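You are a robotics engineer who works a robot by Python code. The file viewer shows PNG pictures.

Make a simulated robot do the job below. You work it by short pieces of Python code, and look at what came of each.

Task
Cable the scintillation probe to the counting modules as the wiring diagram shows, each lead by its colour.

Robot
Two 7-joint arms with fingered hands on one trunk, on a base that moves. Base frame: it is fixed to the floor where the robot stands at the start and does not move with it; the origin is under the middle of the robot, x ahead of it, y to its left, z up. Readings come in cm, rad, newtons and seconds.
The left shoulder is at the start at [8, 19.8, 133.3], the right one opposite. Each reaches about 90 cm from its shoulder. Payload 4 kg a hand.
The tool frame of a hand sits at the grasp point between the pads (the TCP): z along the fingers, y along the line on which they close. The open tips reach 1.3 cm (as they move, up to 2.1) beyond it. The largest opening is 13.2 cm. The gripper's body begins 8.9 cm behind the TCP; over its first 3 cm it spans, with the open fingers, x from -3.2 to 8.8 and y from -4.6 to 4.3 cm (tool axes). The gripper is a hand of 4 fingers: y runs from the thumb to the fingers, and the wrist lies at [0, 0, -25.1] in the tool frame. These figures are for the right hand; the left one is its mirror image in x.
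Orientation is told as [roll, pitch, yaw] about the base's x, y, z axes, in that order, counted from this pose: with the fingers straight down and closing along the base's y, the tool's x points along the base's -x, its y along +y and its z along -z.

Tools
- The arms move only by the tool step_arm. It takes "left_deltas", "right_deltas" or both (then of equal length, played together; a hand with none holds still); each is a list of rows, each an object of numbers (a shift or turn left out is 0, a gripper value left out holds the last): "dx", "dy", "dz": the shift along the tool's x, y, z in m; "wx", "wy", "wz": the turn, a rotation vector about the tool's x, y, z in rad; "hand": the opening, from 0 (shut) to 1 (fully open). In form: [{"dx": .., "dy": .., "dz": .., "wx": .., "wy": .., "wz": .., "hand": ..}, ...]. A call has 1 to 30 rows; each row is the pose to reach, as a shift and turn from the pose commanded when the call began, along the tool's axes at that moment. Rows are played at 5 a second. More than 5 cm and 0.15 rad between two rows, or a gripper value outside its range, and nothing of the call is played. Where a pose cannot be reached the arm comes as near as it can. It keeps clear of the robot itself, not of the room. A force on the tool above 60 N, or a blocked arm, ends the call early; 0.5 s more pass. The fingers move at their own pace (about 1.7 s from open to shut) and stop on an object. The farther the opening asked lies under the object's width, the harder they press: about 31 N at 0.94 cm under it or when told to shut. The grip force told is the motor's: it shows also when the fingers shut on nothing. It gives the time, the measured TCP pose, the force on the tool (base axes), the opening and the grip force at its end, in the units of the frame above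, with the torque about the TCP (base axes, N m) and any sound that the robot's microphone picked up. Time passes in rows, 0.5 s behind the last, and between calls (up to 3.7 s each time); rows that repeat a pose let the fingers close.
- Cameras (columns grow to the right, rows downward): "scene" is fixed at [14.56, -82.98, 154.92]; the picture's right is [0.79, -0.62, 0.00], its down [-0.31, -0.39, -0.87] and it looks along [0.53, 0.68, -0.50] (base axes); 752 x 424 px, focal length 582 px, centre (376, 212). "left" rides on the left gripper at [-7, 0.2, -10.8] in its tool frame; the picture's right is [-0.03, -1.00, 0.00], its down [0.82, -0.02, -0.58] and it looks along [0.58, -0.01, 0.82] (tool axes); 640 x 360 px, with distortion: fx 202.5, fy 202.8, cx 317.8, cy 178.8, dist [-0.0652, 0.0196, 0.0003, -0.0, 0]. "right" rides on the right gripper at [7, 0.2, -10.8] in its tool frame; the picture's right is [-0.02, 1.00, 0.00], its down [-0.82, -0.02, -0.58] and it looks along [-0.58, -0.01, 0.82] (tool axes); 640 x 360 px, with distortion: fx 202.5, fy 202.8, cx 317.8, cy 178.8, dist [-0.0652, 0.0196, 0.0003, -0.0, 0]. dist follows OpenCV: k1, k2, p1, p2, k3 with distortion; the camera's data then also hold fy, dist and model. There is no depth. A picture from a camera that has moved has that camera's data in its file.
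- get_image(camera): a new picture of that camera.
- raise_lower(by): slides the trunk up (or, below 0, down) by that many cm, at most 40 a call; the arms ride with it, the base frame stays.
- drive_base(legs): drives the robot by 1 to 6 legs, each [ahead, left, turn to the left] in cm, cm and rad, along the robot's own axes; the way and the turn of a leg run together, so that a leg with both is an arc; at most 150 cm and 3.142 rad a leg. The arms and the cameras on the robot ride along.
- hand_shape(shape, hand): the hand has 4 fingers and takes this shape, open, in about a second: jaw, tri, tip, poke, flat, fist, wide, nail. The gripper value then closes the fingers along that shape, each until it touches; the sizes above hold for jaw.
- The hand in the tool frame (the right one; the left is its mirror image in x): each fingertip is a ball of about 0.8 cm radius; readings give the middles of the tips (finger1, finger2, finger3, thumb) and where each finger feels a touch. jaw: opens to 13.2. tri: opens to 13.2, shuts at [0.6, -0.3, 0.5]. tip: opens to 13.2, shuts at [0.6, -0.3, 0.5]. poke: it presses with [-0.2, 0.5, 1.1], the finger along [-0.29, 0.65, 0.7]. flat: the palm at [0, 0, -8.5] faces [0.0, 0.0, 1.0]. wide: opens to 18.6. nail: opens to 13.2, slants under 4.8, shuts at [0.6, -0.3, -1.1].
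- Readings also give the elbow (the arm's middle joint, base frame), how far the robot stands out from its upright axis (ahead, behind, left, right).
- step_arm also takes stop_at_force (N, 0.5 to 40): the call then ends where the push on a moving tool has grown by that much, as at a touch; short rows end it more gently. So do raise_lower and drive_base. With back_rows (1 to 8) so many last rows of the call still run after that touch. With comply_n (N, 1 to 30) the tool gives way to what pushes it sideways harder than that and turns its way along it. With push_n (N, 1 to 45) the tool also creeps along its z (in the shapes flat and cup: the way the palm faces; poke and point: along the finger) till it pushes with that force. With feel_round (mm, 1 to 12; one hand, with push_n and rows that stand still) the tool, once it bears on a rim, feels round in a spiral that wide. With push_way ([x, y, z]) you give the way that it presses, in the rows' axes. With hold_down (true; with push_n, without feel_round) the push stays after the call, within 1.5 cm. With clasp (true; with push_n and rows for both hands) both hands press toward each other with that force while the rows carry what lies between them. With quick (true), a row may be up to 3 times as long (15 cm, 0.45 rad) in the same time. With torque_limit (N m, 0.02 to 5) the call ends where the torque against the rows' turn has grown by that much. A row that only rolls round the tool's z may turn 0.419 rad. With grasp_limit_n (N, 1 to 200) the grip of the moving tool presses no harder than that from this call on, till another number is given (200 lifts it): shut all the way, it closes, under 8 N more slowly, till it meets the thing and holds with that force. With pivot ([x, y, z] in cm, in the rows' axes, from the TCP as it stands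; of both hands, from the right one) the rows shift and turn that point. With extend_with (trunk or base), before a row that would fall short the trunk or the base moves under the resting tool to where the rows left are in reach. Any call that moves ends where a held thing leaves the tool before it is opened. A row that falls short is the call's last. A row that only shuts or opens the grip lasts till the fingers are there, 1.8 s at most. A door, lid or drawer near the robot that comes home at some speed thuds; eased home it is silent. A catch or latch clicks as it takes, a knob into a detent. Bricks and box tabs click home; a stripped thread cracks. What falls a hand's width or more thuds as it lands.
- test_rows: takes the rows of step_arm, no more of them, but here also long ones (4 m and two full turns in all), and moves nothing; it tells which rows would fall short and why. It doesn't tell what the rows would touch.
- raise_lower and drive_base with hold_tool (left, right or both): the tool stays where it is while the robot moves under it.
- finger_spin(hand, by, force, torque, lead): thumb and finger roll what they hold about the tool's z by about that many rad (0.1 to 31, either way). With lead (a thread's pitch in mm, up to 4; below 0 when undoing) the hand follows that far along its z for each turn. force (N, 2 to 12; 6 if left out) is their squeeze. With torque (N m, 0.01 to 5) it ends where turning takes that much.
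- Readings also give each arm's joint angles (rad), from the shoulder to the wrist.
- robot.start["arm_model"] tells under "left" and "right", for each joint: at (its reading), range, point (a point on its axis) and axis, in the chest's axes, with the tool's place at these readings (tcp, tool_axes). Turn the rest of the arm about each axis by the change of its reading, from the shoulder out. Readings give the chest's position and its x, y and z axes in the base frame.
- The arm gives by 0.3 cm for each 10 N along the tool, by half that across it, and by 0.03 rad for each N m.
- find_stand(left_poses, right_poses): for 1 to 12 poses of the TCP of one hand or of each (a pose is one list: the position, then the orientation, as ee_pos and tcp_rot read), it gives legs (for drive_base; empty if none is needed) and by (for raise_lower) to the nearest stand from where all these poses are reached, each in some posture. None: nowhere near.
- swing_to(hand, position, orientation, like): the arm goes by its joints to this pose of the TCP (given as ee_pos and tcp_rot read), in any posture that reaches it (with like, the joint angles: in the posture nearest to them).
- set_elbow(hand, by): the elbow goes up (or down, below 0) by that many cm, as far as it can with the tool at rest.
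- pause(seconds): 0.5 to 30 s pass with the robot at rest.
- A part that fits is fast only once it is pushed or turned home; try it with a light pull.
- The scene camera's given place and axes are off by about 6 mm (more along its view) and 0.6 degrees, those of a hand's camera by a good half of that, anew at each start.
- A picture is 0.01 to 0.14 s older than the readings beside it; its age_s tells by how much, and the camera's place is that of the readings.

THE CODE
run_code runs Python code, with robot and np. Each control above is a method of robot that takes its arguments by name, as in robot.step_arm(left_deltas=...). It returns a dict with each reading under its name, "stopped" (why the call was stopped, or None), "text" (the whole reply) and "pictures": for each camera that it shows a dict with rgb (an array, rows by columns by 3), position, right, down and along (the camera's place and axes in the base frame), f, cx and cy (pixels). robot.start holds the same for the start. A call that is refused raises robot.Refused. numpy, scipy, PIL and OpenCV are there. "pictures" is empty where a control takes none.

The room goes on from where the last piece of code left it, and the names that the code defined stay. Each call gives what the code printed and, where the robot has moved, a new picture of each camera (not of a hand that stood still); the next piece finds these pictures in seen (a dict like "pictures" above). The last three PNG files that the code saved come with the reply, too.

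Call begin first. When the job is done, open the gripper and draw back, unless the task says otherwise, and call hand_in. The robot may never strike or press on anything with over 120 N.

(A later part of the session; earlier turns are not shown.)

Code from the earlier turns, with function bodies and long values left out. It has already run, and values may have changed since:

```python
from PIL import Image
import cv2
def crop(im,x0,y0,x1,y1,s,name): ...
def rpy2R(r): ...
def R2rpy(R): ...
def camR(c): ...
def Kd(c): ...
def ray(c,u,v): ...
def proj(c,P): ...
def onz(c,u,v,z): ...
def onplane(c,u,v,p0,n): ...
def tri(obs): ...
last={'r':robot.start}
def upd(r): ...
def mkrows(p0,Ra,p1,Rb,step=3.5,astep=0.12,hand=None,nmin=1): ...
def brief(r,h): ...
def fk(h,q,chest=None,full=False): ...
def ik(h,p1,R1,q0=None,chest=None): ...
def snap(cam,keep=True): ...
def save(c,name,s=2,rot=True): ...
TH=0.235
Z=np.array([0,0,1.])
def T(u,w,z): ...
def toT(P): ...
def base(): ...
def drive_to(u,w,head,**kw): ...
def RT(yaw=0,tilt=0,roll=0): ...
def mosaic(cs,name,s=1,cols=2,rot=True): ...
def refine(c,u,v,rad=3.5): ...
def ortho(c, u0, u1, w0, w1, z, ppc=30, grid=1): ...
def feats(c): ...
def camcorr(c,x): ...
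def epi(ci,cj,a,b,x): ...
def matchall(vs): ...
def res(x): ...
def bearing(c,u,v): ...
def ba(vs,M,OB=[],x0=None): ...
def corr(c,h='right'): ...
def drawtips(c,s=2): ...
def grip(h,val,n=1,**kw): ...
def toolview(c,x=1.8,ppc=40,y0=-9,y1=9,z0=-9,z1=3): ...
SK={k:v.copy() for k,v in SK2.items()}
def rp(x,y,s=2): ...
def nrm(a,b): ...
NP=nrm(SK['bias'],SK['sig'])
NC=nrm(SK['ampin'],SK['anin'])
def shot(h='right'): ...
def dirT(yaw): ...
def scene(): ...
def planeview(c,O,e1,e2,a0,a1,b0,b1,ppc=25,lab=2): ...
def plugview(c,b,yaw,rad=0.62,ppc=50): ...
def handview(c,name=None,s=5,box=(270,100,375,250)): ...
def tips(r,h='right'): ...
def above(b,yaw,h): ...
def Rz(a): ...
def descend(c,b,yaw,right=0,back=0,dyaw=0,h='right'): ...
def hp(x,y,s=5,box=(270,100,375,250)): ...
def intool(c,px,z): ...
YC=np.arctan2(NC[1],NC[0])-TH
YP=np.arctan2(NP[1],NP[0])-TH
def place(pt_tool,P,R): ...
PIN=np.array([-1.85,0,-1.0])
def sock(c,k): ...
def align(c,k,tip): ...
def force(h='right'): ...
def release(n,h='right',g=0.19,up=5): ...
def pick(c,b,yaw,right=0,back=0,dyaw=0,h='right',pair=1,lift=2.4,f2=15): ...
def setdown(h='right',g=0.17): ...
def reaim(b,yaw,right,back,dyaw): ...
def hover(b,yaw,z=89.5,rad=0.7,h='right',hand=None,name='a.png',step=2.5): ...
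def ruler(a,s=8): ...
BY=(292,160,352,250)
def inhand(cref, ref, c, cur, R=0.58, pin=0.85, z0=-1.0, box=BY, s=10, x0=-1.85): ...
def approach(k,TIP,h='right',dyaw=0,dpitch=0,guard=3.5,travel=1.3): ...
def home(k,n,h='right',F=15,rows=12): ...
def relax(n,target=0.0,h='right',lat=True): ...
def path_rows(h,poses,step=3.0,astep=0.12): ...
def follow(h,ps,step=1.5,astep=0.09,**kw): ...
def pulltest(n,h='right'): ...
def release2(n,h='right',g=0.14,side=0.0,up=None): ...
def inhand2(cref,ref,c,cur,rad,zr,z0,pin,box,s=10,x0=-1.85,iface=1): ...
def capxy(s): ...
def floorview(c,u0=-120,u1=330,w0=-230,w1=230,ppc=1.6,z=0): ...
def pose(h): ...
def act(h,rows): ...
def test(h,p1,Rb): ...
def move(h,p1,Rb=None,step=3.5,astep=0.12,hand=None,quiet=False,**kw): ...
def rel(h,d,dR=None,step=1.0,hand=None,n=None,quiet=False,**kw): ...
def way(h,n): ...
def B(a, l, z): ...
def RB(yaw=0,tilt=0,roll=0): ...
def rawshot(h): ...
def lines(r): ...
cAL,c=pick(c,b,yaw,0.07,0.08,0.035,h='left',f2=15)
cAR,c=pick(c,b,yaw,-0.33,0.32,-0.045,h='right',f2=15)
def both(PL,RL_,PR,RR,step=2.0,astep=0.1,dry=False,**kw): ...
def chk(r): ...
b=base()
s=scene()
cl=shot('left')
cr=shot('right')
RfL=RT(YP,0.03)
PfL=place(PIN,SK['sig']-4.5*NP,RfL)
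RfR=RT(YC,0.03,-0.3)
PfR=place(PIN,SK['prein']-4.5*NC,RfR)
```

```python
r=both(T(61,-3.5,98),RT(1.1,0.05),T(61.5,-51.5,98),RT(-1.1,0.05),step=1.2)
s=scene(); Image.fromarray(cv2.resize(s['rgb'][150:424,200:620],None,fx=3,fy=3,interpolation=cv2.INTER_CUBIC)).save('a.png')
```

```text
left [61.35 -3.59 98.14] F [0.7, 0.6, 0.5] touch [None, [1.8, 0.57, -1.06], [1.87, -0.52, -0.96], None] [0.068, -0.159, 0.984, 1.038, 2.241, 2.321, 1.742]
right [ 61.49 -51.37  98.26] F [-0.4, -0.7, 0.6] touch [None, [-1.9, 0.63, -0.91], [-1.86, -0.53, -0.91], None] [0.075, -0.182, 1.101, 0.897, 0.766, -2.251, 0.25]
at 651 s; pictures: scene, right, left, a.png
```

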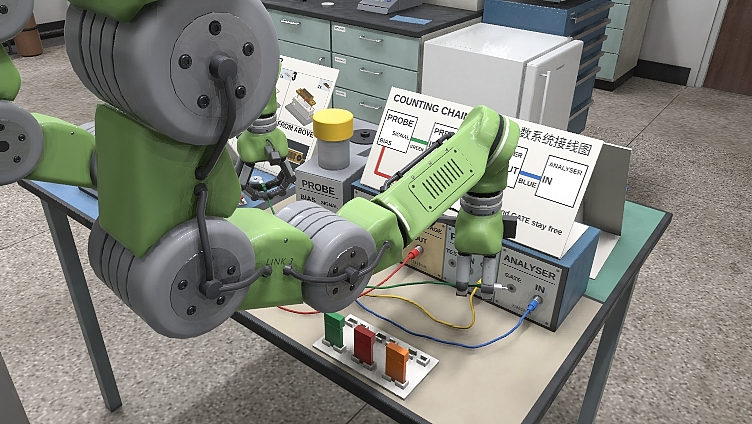

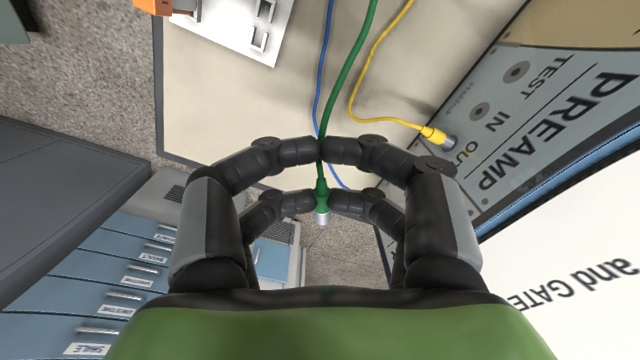

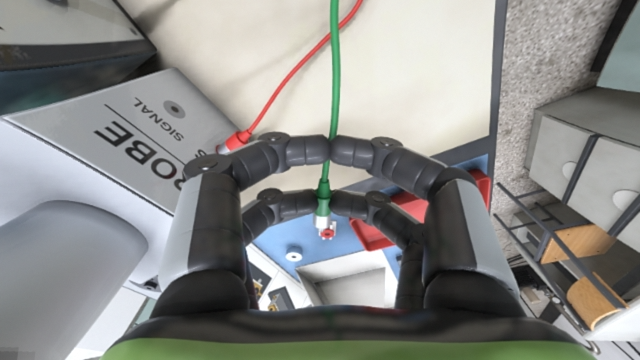

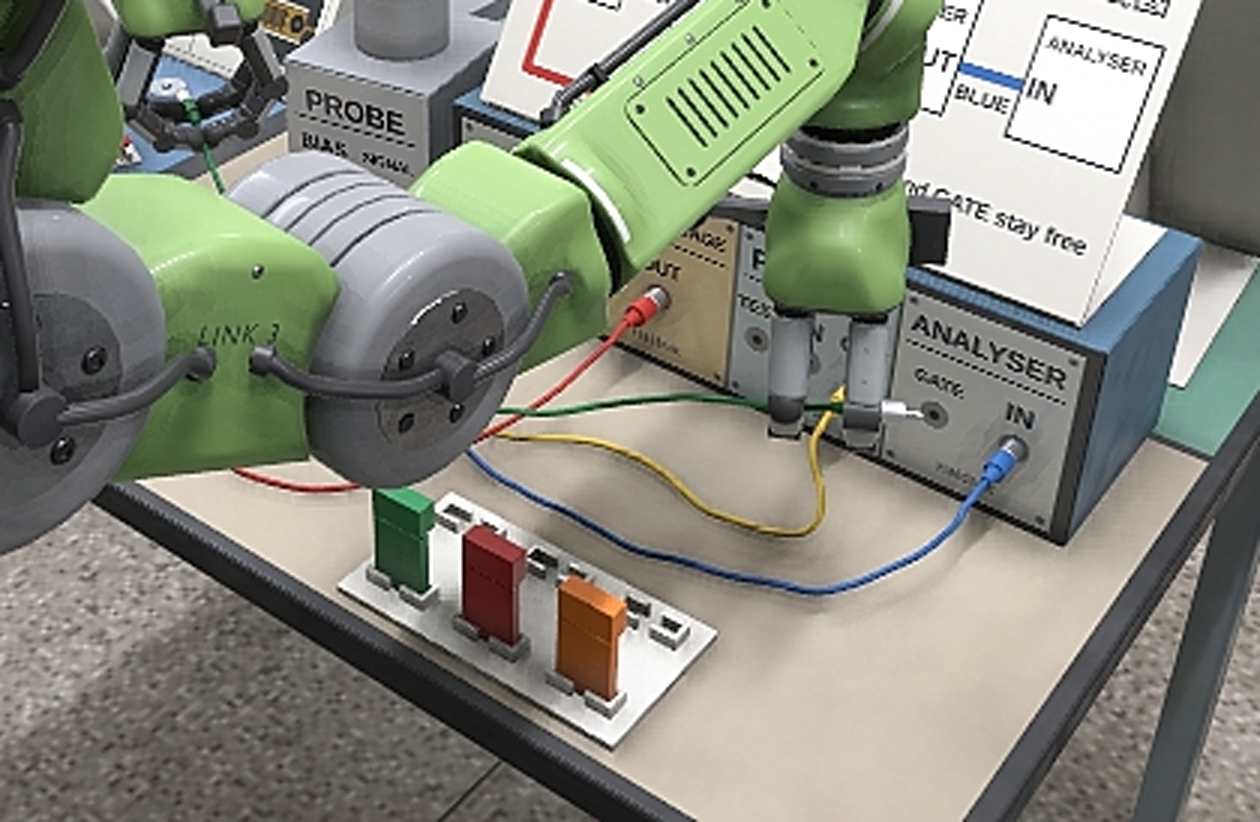

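```python
r=grip('left',0.0,1,grasp_limit_n=22)
r=both(PfL-1.5*NP+5.5*Z,RfL,T(62.5,-51,98),RT(-0.9,0.05),step=1.2,astep=0.08)
print(r['right_elbow'],r['left_elbow'],r['chest position'])
c=shot('left')
Image.fromarray(np.hstack([handview(cAL,None,10,BY),handview(c,None,10,BY)])).save('a.png')
Image.fromarray(cv2.resize(c['rgb'][::-1,::-1],None,fx=2,fy=2,interpolation=cv2.INTER_CUBIC)).save('b.png')
```

```text
left [ 64.55 -11.69  95.84] F [0.6, -0.5, 0.5] touch [None, [1.76, 0.54, -0.85], [1.78, -0.52, -0.82], None] [-0.094, -0.012, 0.911, 0.866, 2.384, 2.157, 1.105]
right [ 62.52 -51.1   97.93] F [-0.2, -0.3, 0.0] touch [None, [-1.87, 0.63, -0.88], [-1.77, -0.49, -0.95], None] [0.068, -0.14, 1.045, 0.911, 0.749, -2.222, 0.045]
[41.12, -39.32, 118.89] [34.04, -1.19, 119.05] [16.46, -23.98, 143.28]
at 655 s; pictures: scene, right, left, a.png, b.png
```

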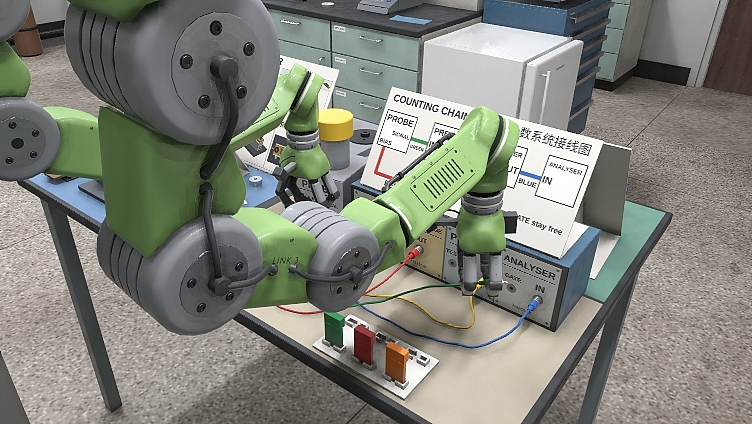

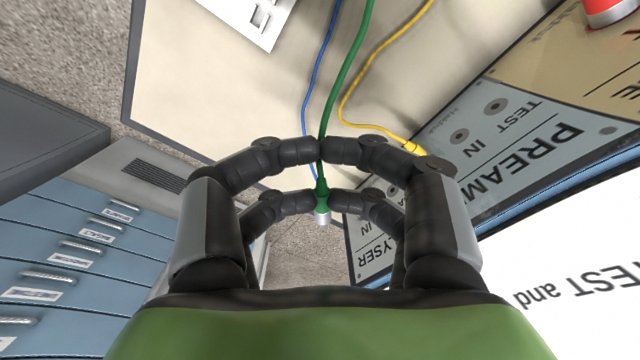

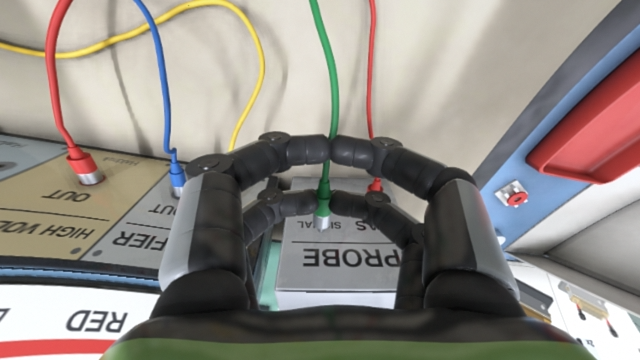

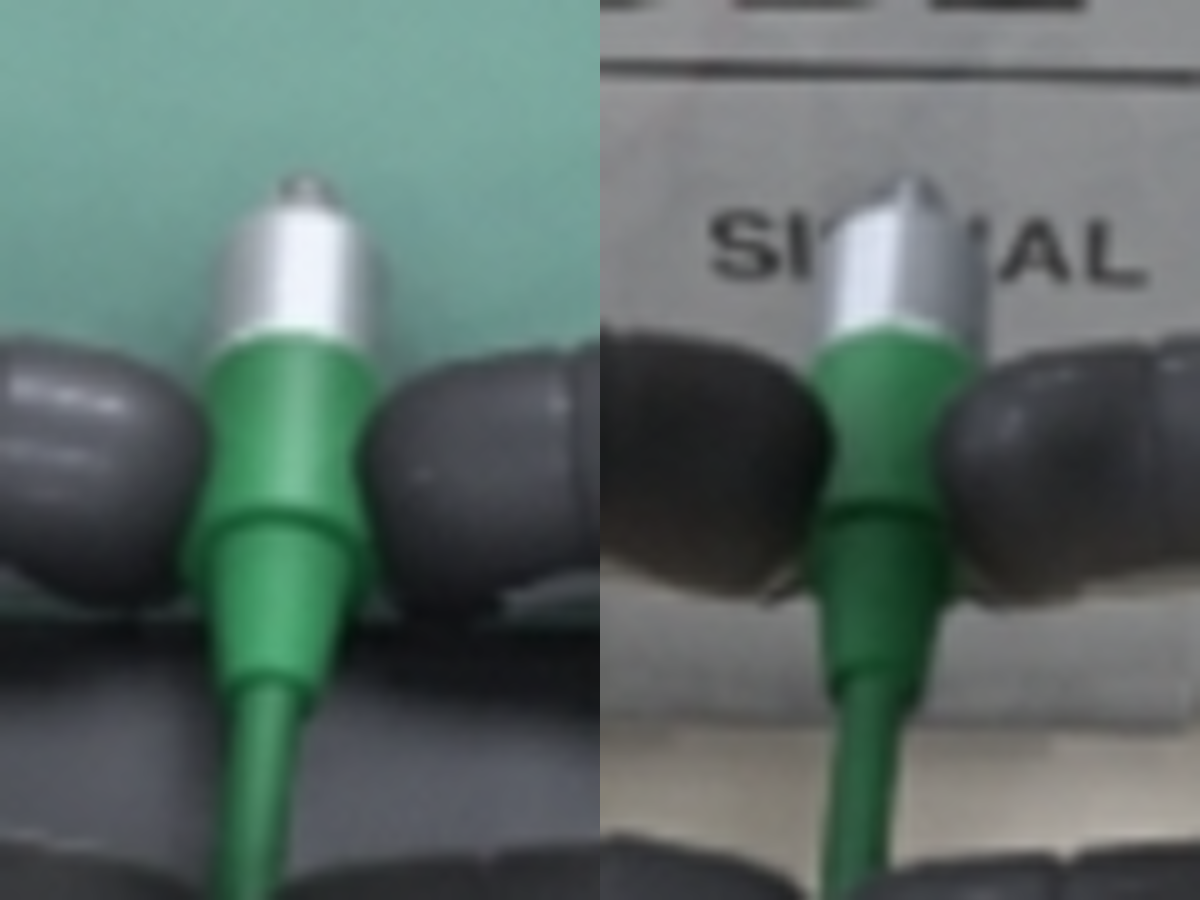

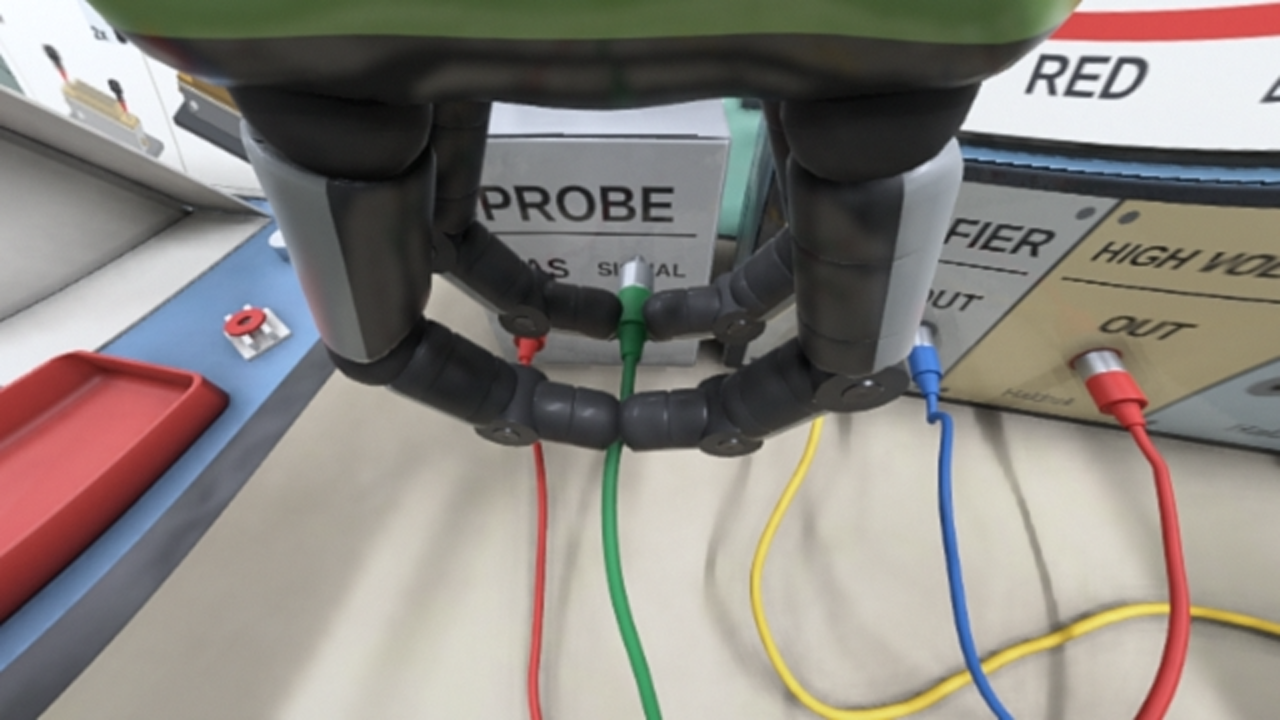

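```python
refL=[(303,205),(297,334),(281,510),(270,678)]
TIP,dl,yw=inhand(cAL,refL,c,[(305,205),(296,329),(283,505),(272,668)])
r=move('left',PfL-0.3*NP+0.2*Z,RfL,step=0.6,stop_at_force=4); lines(r); tips(r,'left')
c=shot('left')
Image.fromarray(np.hstack([handview(cAL,None,10,BY),handview(c,None,10,BY)])).save('a.png')
Image.fromarray(cv2.resize(c['rgb'][::-1,::-1],None,fx=2,fy=2,interpolation=cv2.INTER_CUBIC)).save('b.png')
```

```text
ref x [-3.96 -2.72 -1.22 -0.17] slip 0.04 pitch(up) -0.017 y 0.02 yaw(left) -0.015 tip [-4.85 -0.02 -0.95] res [-0.06  0.05  0.04 -0.14  0.09  0.21 -0.07 -0.12]
t 657.4 stopped None left [66.79  4.12 90.63] [-0.001, 0.026, -2.715] F [0.2, 0.8, -0.1] T [-0.01, 0.02, -0.01] gap 0.0 grip 22.3
   > left_touch: [-, [1.81, 0.61, -0.93], [1.76, -0.47, -0.88], -]
   > right_touch: [-, [-1.99, 0.65, -0.92], [-1.81, -0.36, -0.81], -]
gap 0.0 grip 22.3 tips [[-1.85, 0.46, -1.09], [1.77, 0.9, -1.21], [1.78, -1.08, -1.16], [-1.82, -0.82, -0.92]] touch [None, [1.81, 0.61, -0.93], [1.76, -0.47, -0.88], None] F [0.2, 0.8, -0.1]
at 657 s; pictures: scene, left, a.png, b.png
```

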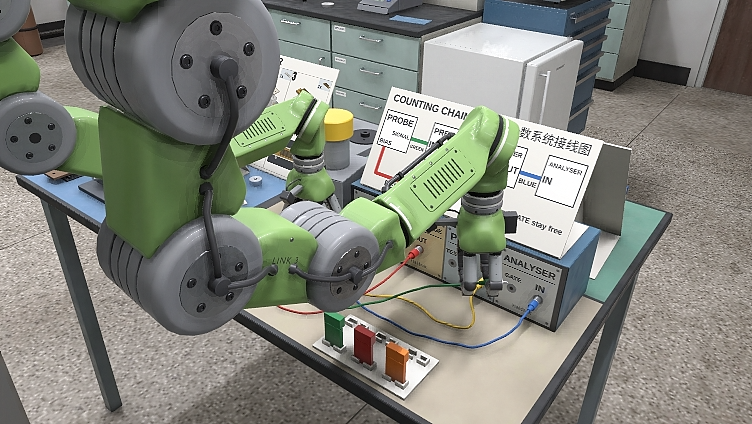

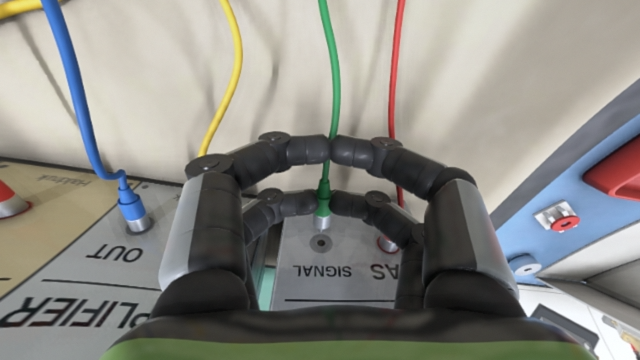

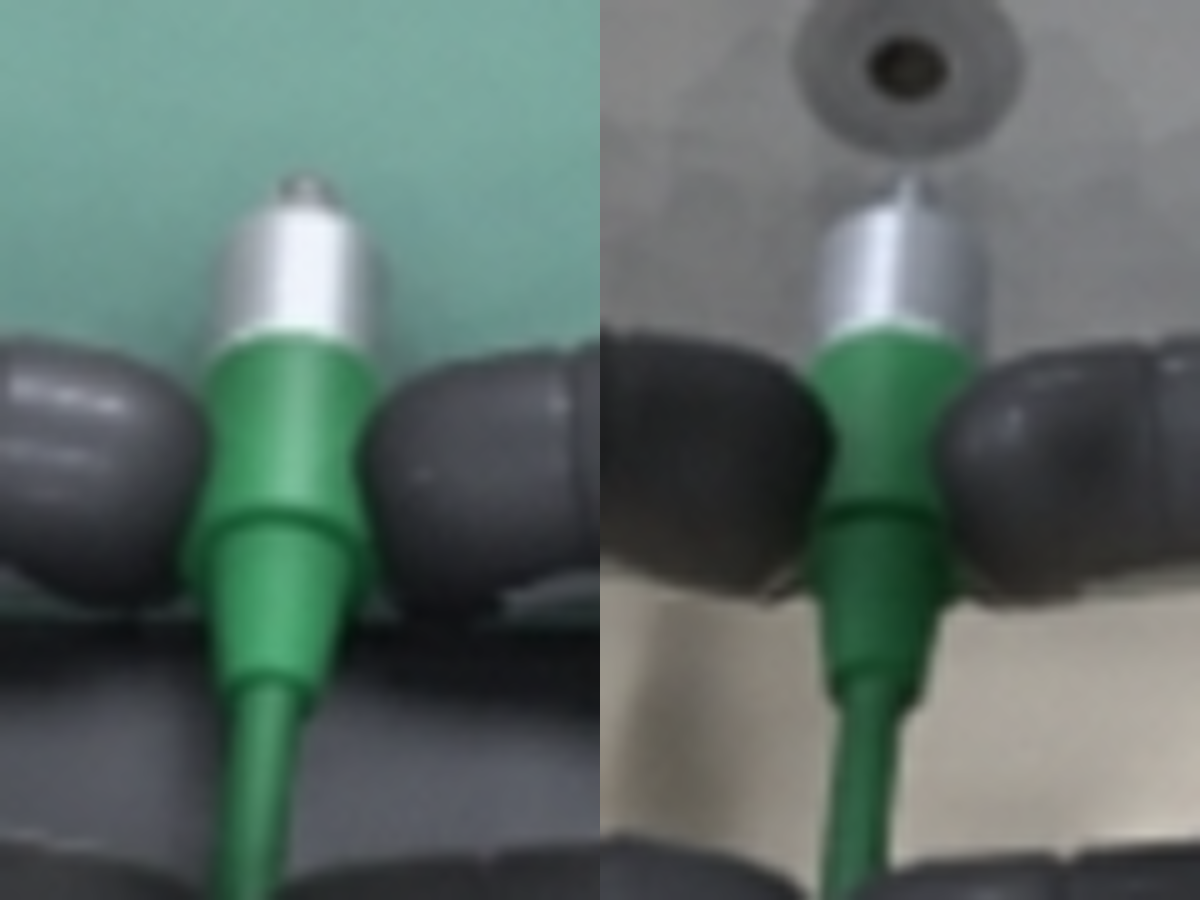

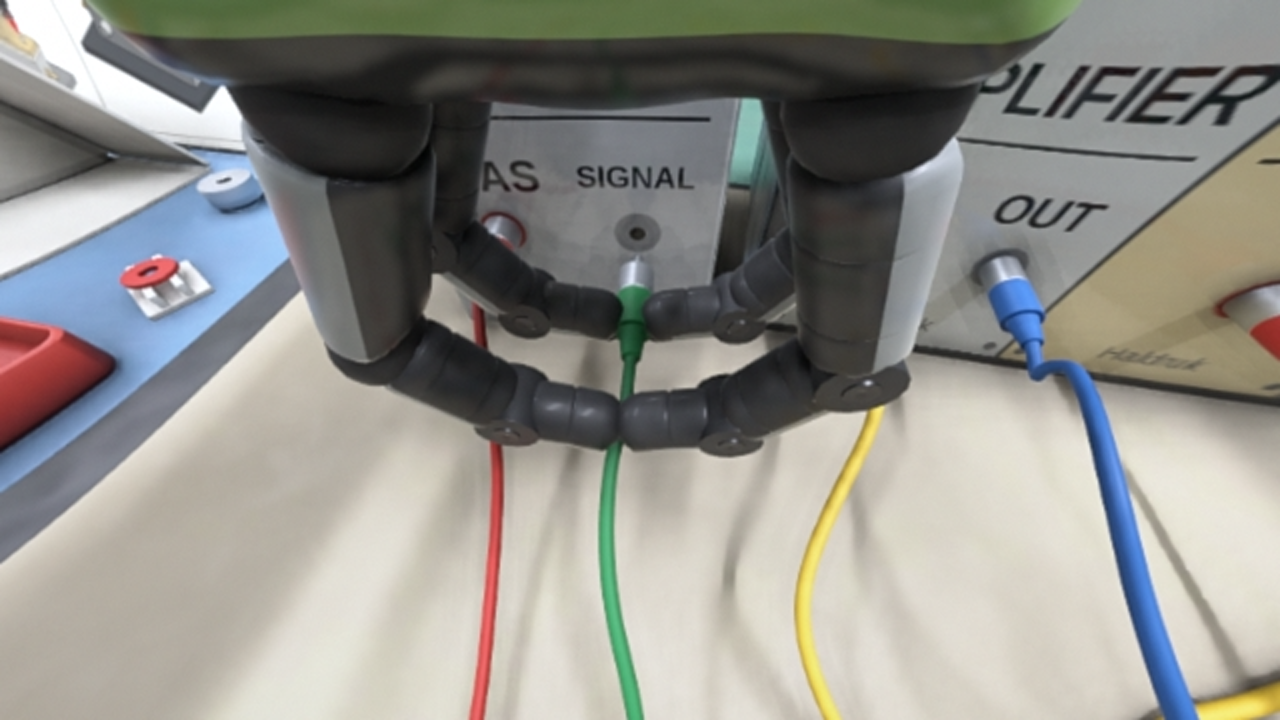

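```python
d,n=align(c,'sig',TIP); print(toT(d),toT(n))
Ra=c['Rt']; ax=Ra@np.array([-np.cos(dl)*np.cos(yw),np.sin(yw),-np.sin(dl)]); print('plug axis',toT(ax),'n',toT(n))
# absolute plug yaw in the hand from the four points
for q,r_ in zip([(305,205),(296,329),(283,505),(272,668)],[.58,.58,.58,.3]): print(intool(c,hp(*q,10,BY),-1.0-r_))
print(intool(c,hp(308,172,10,BY),-1.0-0.2))
```

```text
socket [ 72.4  -10.33  91.34] vs map [ 0.01 -0.03 -0.09] | tip->socket ahead 1.91 left 0.14 up -0.29 tcp diff [-0.11 -0.17 -0.07]
[ 1.85  0.49 -0.29] [0.98 0.19 0.  ]
plug axis [0.98 0.17 0.01] n [0.98 0.19 0.  ]
[-3.96 -0.01 -1.58]
[-2.76  0.   -1.58]
[-1.26  0.02 -1.58]
[-0.25  0.05 -1.3 ]
[-4.77  0.   -1.2 ]
at 657 s; pictures: none, as the robot has not moved
```

```python
BIAS=0.17
TIP=np.array([-4.8,-0.01,-0.96])
n,c=approach('sig',TIP,h='left',dyaw=0.015,dpitch=0)
```

```text
socket [ 72.4  -10.33  91.34] vs map [ 0.01 -0.03 -0.1 ] | tip->socket ahead 1.96 left 0.12 up -0.30 tcp diff [-0.11 -0.17 -0.07]
socket [ 72.42 -10.48  91.35] vs map [ 0.03 -0.17 -0.09] | tip->socket ahead 0.75 left -0.02 up -0.18 tcp diff [ 0.02 -0.24 -0.08]
  >> stopped in row 6 (left hand): the force on the tool changed by as much as was asked; the commanded pose now lies on the row's line, as far along as the tool got
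gap 0.0 grip 22.3 tips [[-1.85, 0.46, -1.09], [1.77, 0.9, -1.21], [1.77, -1.0, -1.19], [-1.82, -0.82, -0.92]] touch [None, [1.86, 0.38, -0.9], [1.83, -0.51, -0.9], None] F [2.2, 0.5, -0.9]
tip rel socket [-0.05 -0.3   0.23] depth -0.10
at 661 s; pictures: scene, left, a.png
```

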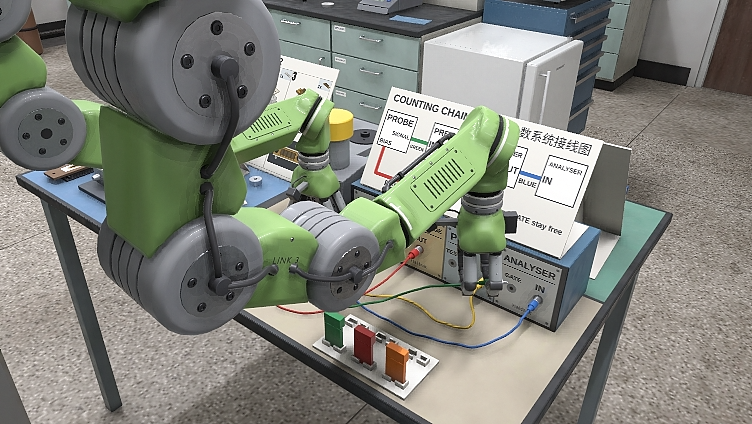

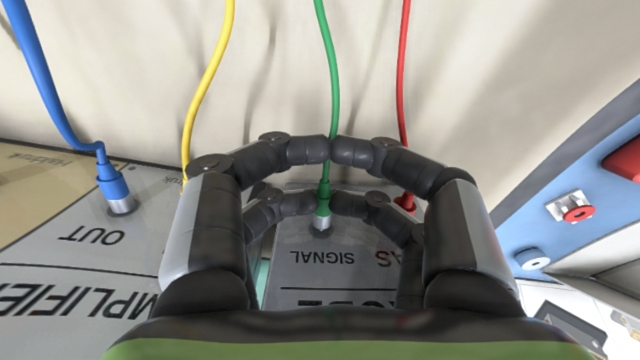

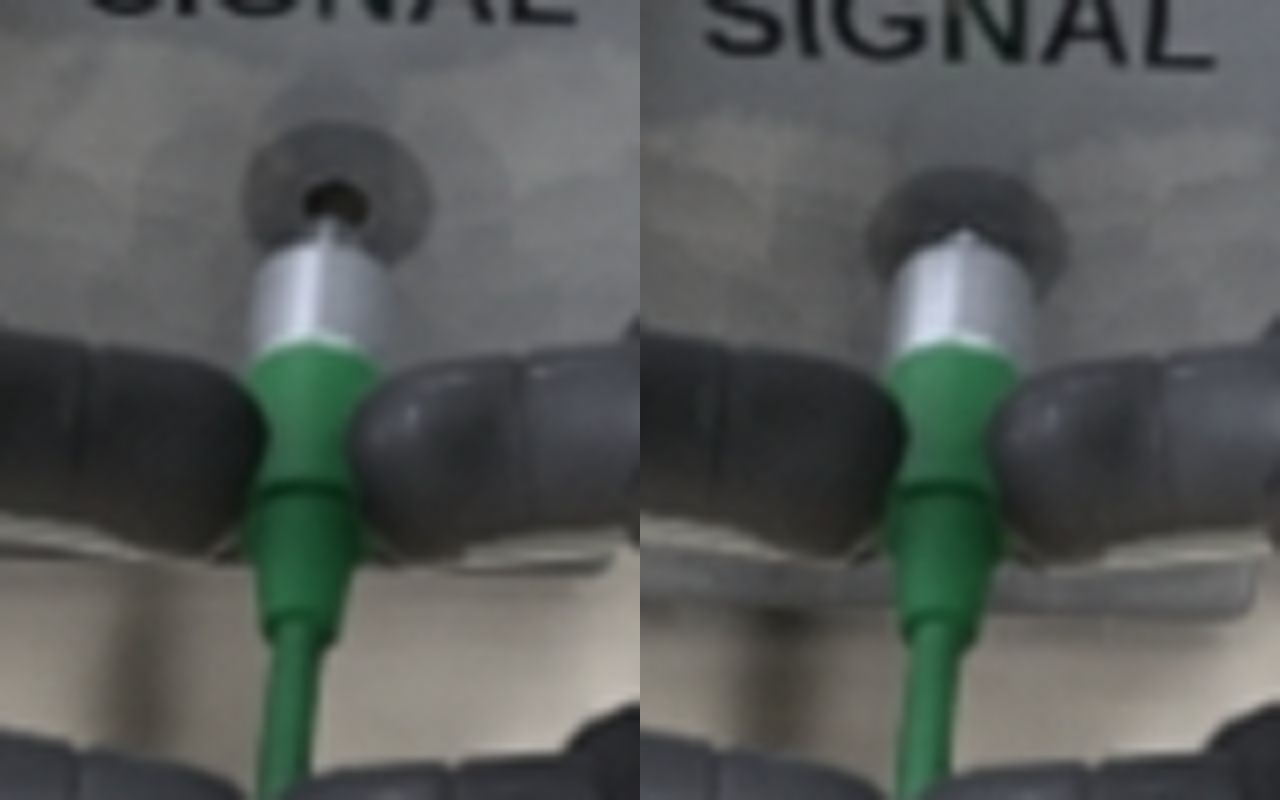

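```python
grip('left',0.0,1,grasp_limit_n=25)
ok=home('sig',n,h='left',F=16,rows=12); print(ok)
```

```text
>> heard: snap
gap 0.0 grip 24.9 tips [[-1.85, 0.46, -1.09], [1.77, 0.9, -1.21], [1.77, -1.0, -1.19], [-1.82, -0.82, -0.92]] touch [None, [1.79, 0.48, -0.89], [1.74, -0.63, -0.88], None] F [-14.1, -6.4, 2.3]
tip rel socket [ 0.7  -0.15 -0.12] depth 0.66
True
at 664 s; pictures: scene, left, b.png
```

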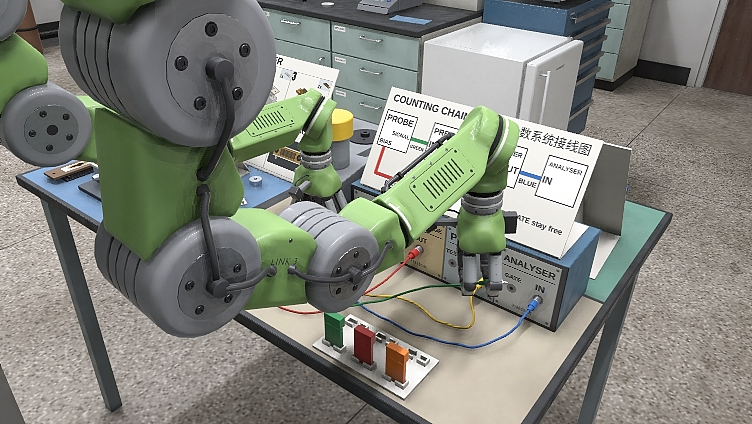

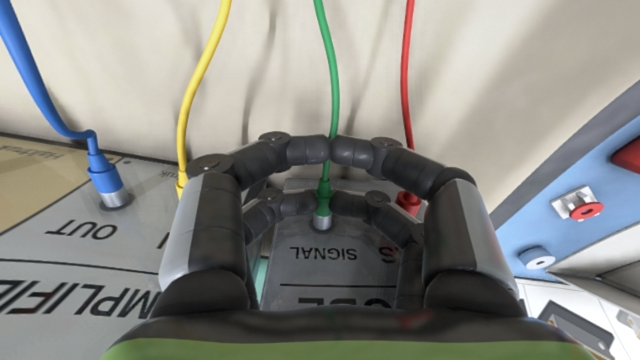

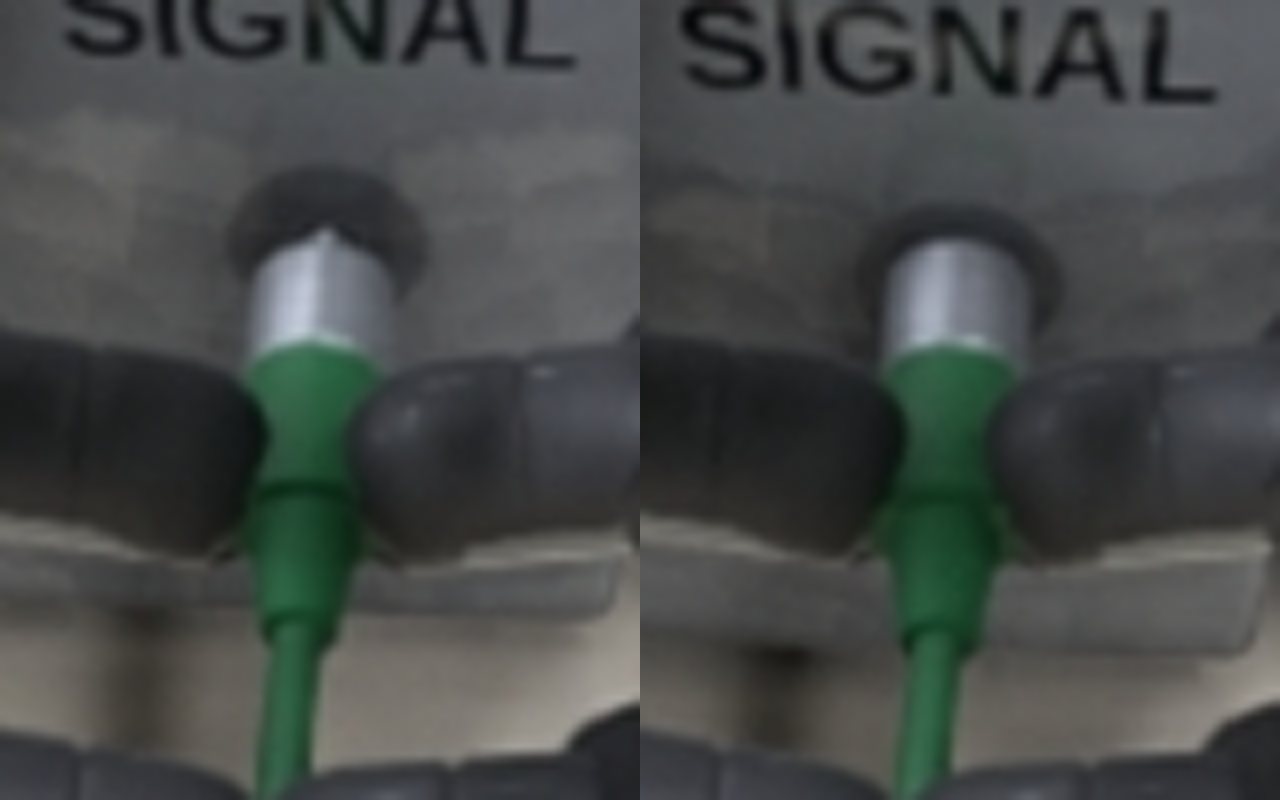

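```python
pulltest(n,'left')
```

```text
F [-14.85  -1.89   1.7 ]
  F [-9.06 -0.92  2.  ]
  F [-2.56 -0.83 -0.8 ]
  F [-0.17 -0.27 -0.7 ]
  F [ 0.33  0.95 -0.5 ]
  F [ 2.58 -1.24 -0.4 ]
  F [ 2.97 -0.92 -0.6 ]
  F [-2.68 -1.31 -1.1 ]
at 671 s; pictures: scene, b.png
```

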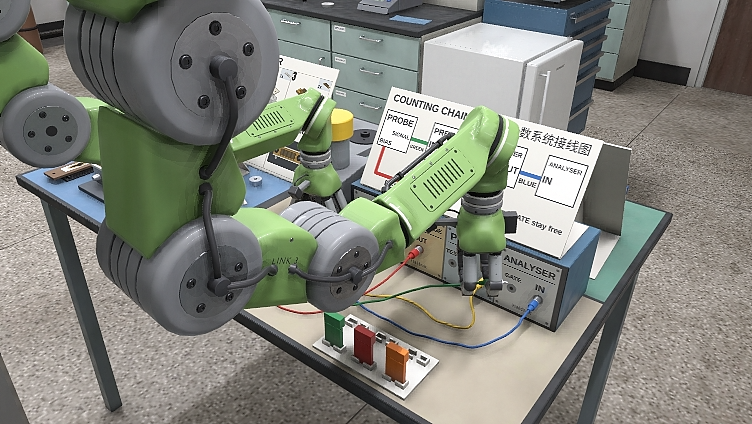

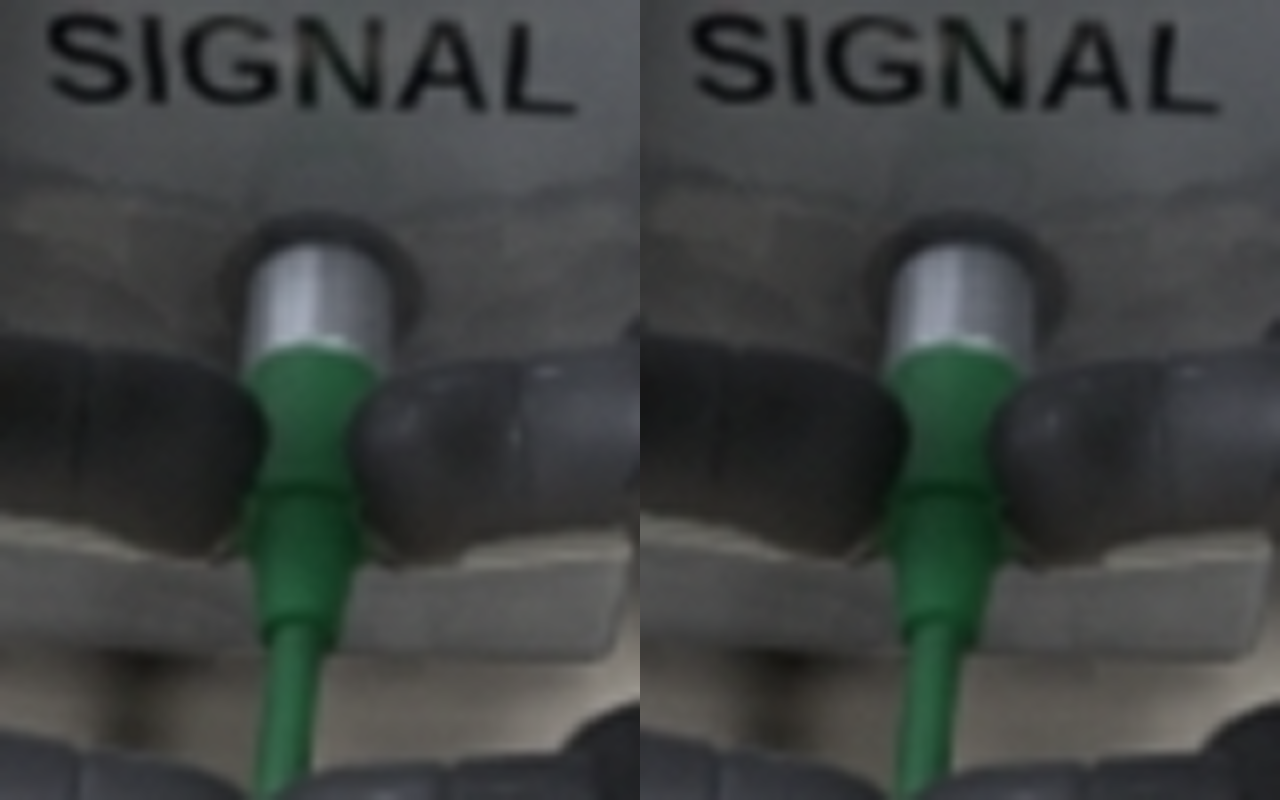

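```python
release2(n,'left',g=0.14,up=Z-0.35*n)
print(toT(pose('left')[0]))
```

```text
gap 1.92 grip 0.1 tips [[-1.78, 1.8, -1.1], [1.78, 1.66, -1.15], [1.82, -1.79, -1.12], [-1.76, -1.71, -1.12]] touch None F [0.3, 0.3, 0.7]
gap 1.91 grip 0.1 tips [[-1.8, 1.68, -1.07], [1.78, 1.66, -1.15], [1.82, -1.79, -1.12], [-1.76, -1.71, -1.12]] touch None F [0.4, 0.0, -0.8]
gap 1.91 grip 0.0 tips [[-1.8, 1.68, -1.07], [1.78, 1.66, -1.15], [1.82, -1.79, -1.12], [-1.76, -1.71, -1.12]] touch None F [0.2, -0.4, 0.3]
[ 65.33 -11.71  96.77]
at 676 s; pictures: scene, left, a.png
```

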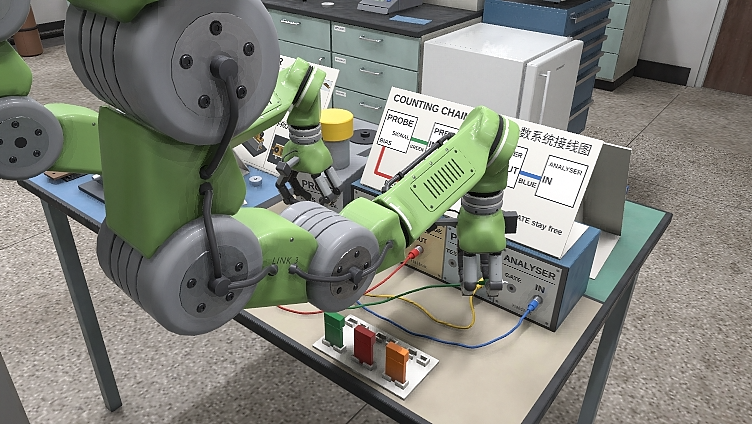

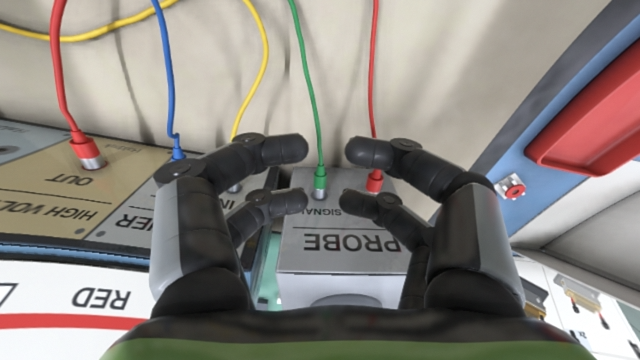

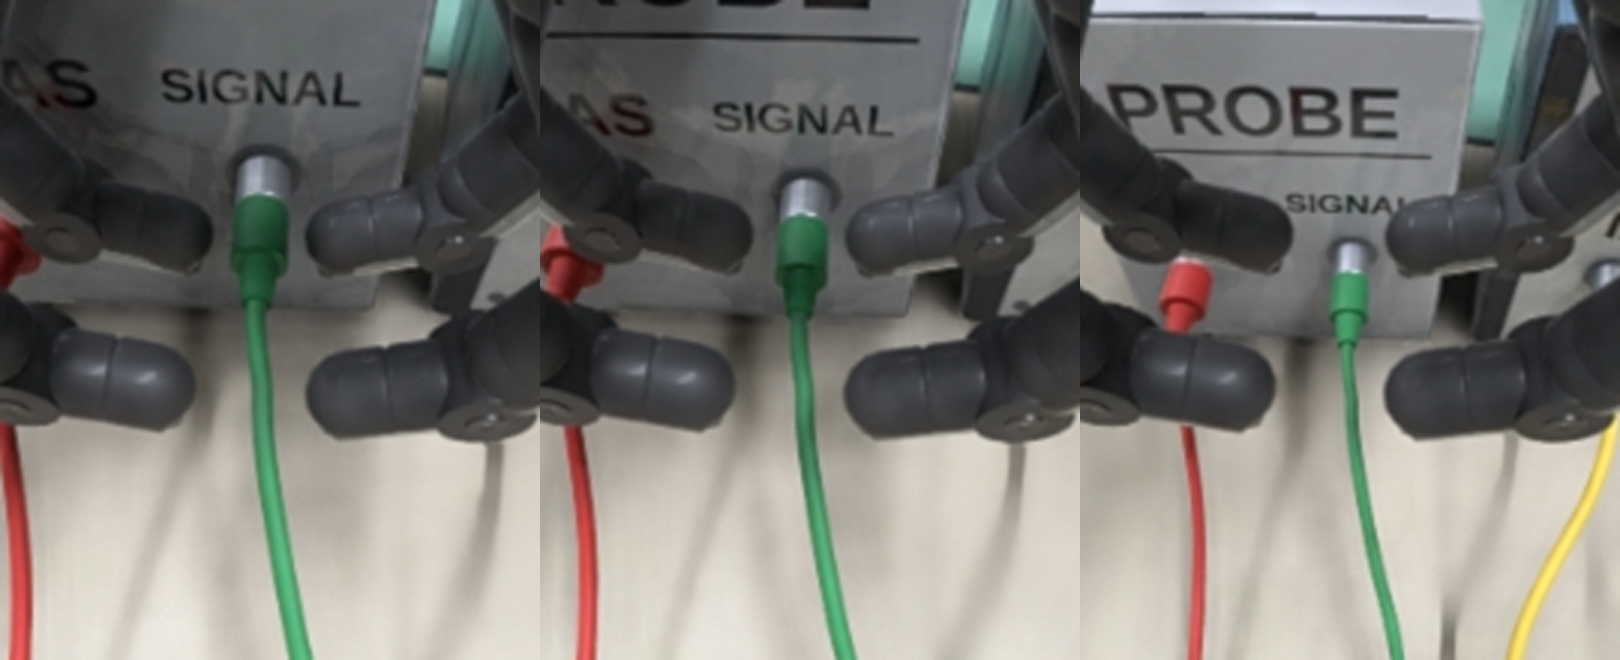

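```python
r=move('left',T(60,-6,108),RT(0.0,0.05),step=1.5,stop_at_force=8); lines(r)
RfR=RT(YC,0.03,-0.4); PfR=place(PIN,SK['prein']-4.5*NC,RfR); print(toT(PfR), 'tool z',toT(RfR[:,2]))
print(test('right',PfR,RfR)); print(test('right',PfR+2*NC,RfR))
r=grip('right',0.0,1,grasp_limit_n=22)
r=move('right',PfR-1.5*NC+5.0*Z,RfR,step=1.0,astep=0.07); lines(r); tips(r,'right')
c=shot('right')
Image.fromarray(np.hstack([handview(cAR,None,10,BY),handview(c,None,10,BY)])).save('a.png')
Image.fromarray(cv2.resize(c['rgb'][::-1,::-1],None,fx=2,fy=2,interpolation=cv2.INTER_CUBIC)).save('b.png')
```

```text
t 682.1 stopped None left [ 59.71   8.2  108.03] [0.002, 0.05, -2.905] F [-1.9, 0.6, -0.4] T [0.0, 0.03, -0.02] gap 1.91 grip 0.0
   > right_touch: [-, [-1.78, 0.63, -0.89], [-1.78, -0.48, -0.88], -]
[ 67.7  -44.12  90.42] tool z [ 0.04 -0.39 -0.92]
every row is in reach
every row is in reach
t 687.4 stopped None right [ 74.72 -27.53  95.1 ] [-0.401, -0.029, 0.254] F [-0.3, 0.8, 0.3] T [0.01, -0.03, 0.03] gap 0.0 grip 22.0
   > right_touch: [-, [-1.8, 0.43, -0.92], [-1.85, -0.52, -0.99], -]
gap 0.0 grip 22.0 tips [[1.81, 0.57, -0.99], [-1.84, 1.02, -1.16], [-1.8, -1.02, -1.16], [1.95, -0.67, -0.97]] touch [None, [-1.8, 0.43, -0.92], [-1.85, -0.52, -0.99], None] F [-0.3, 0.8, 0.3]
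at 687 s; pictures: scene, right, left, a.png, b.png
```

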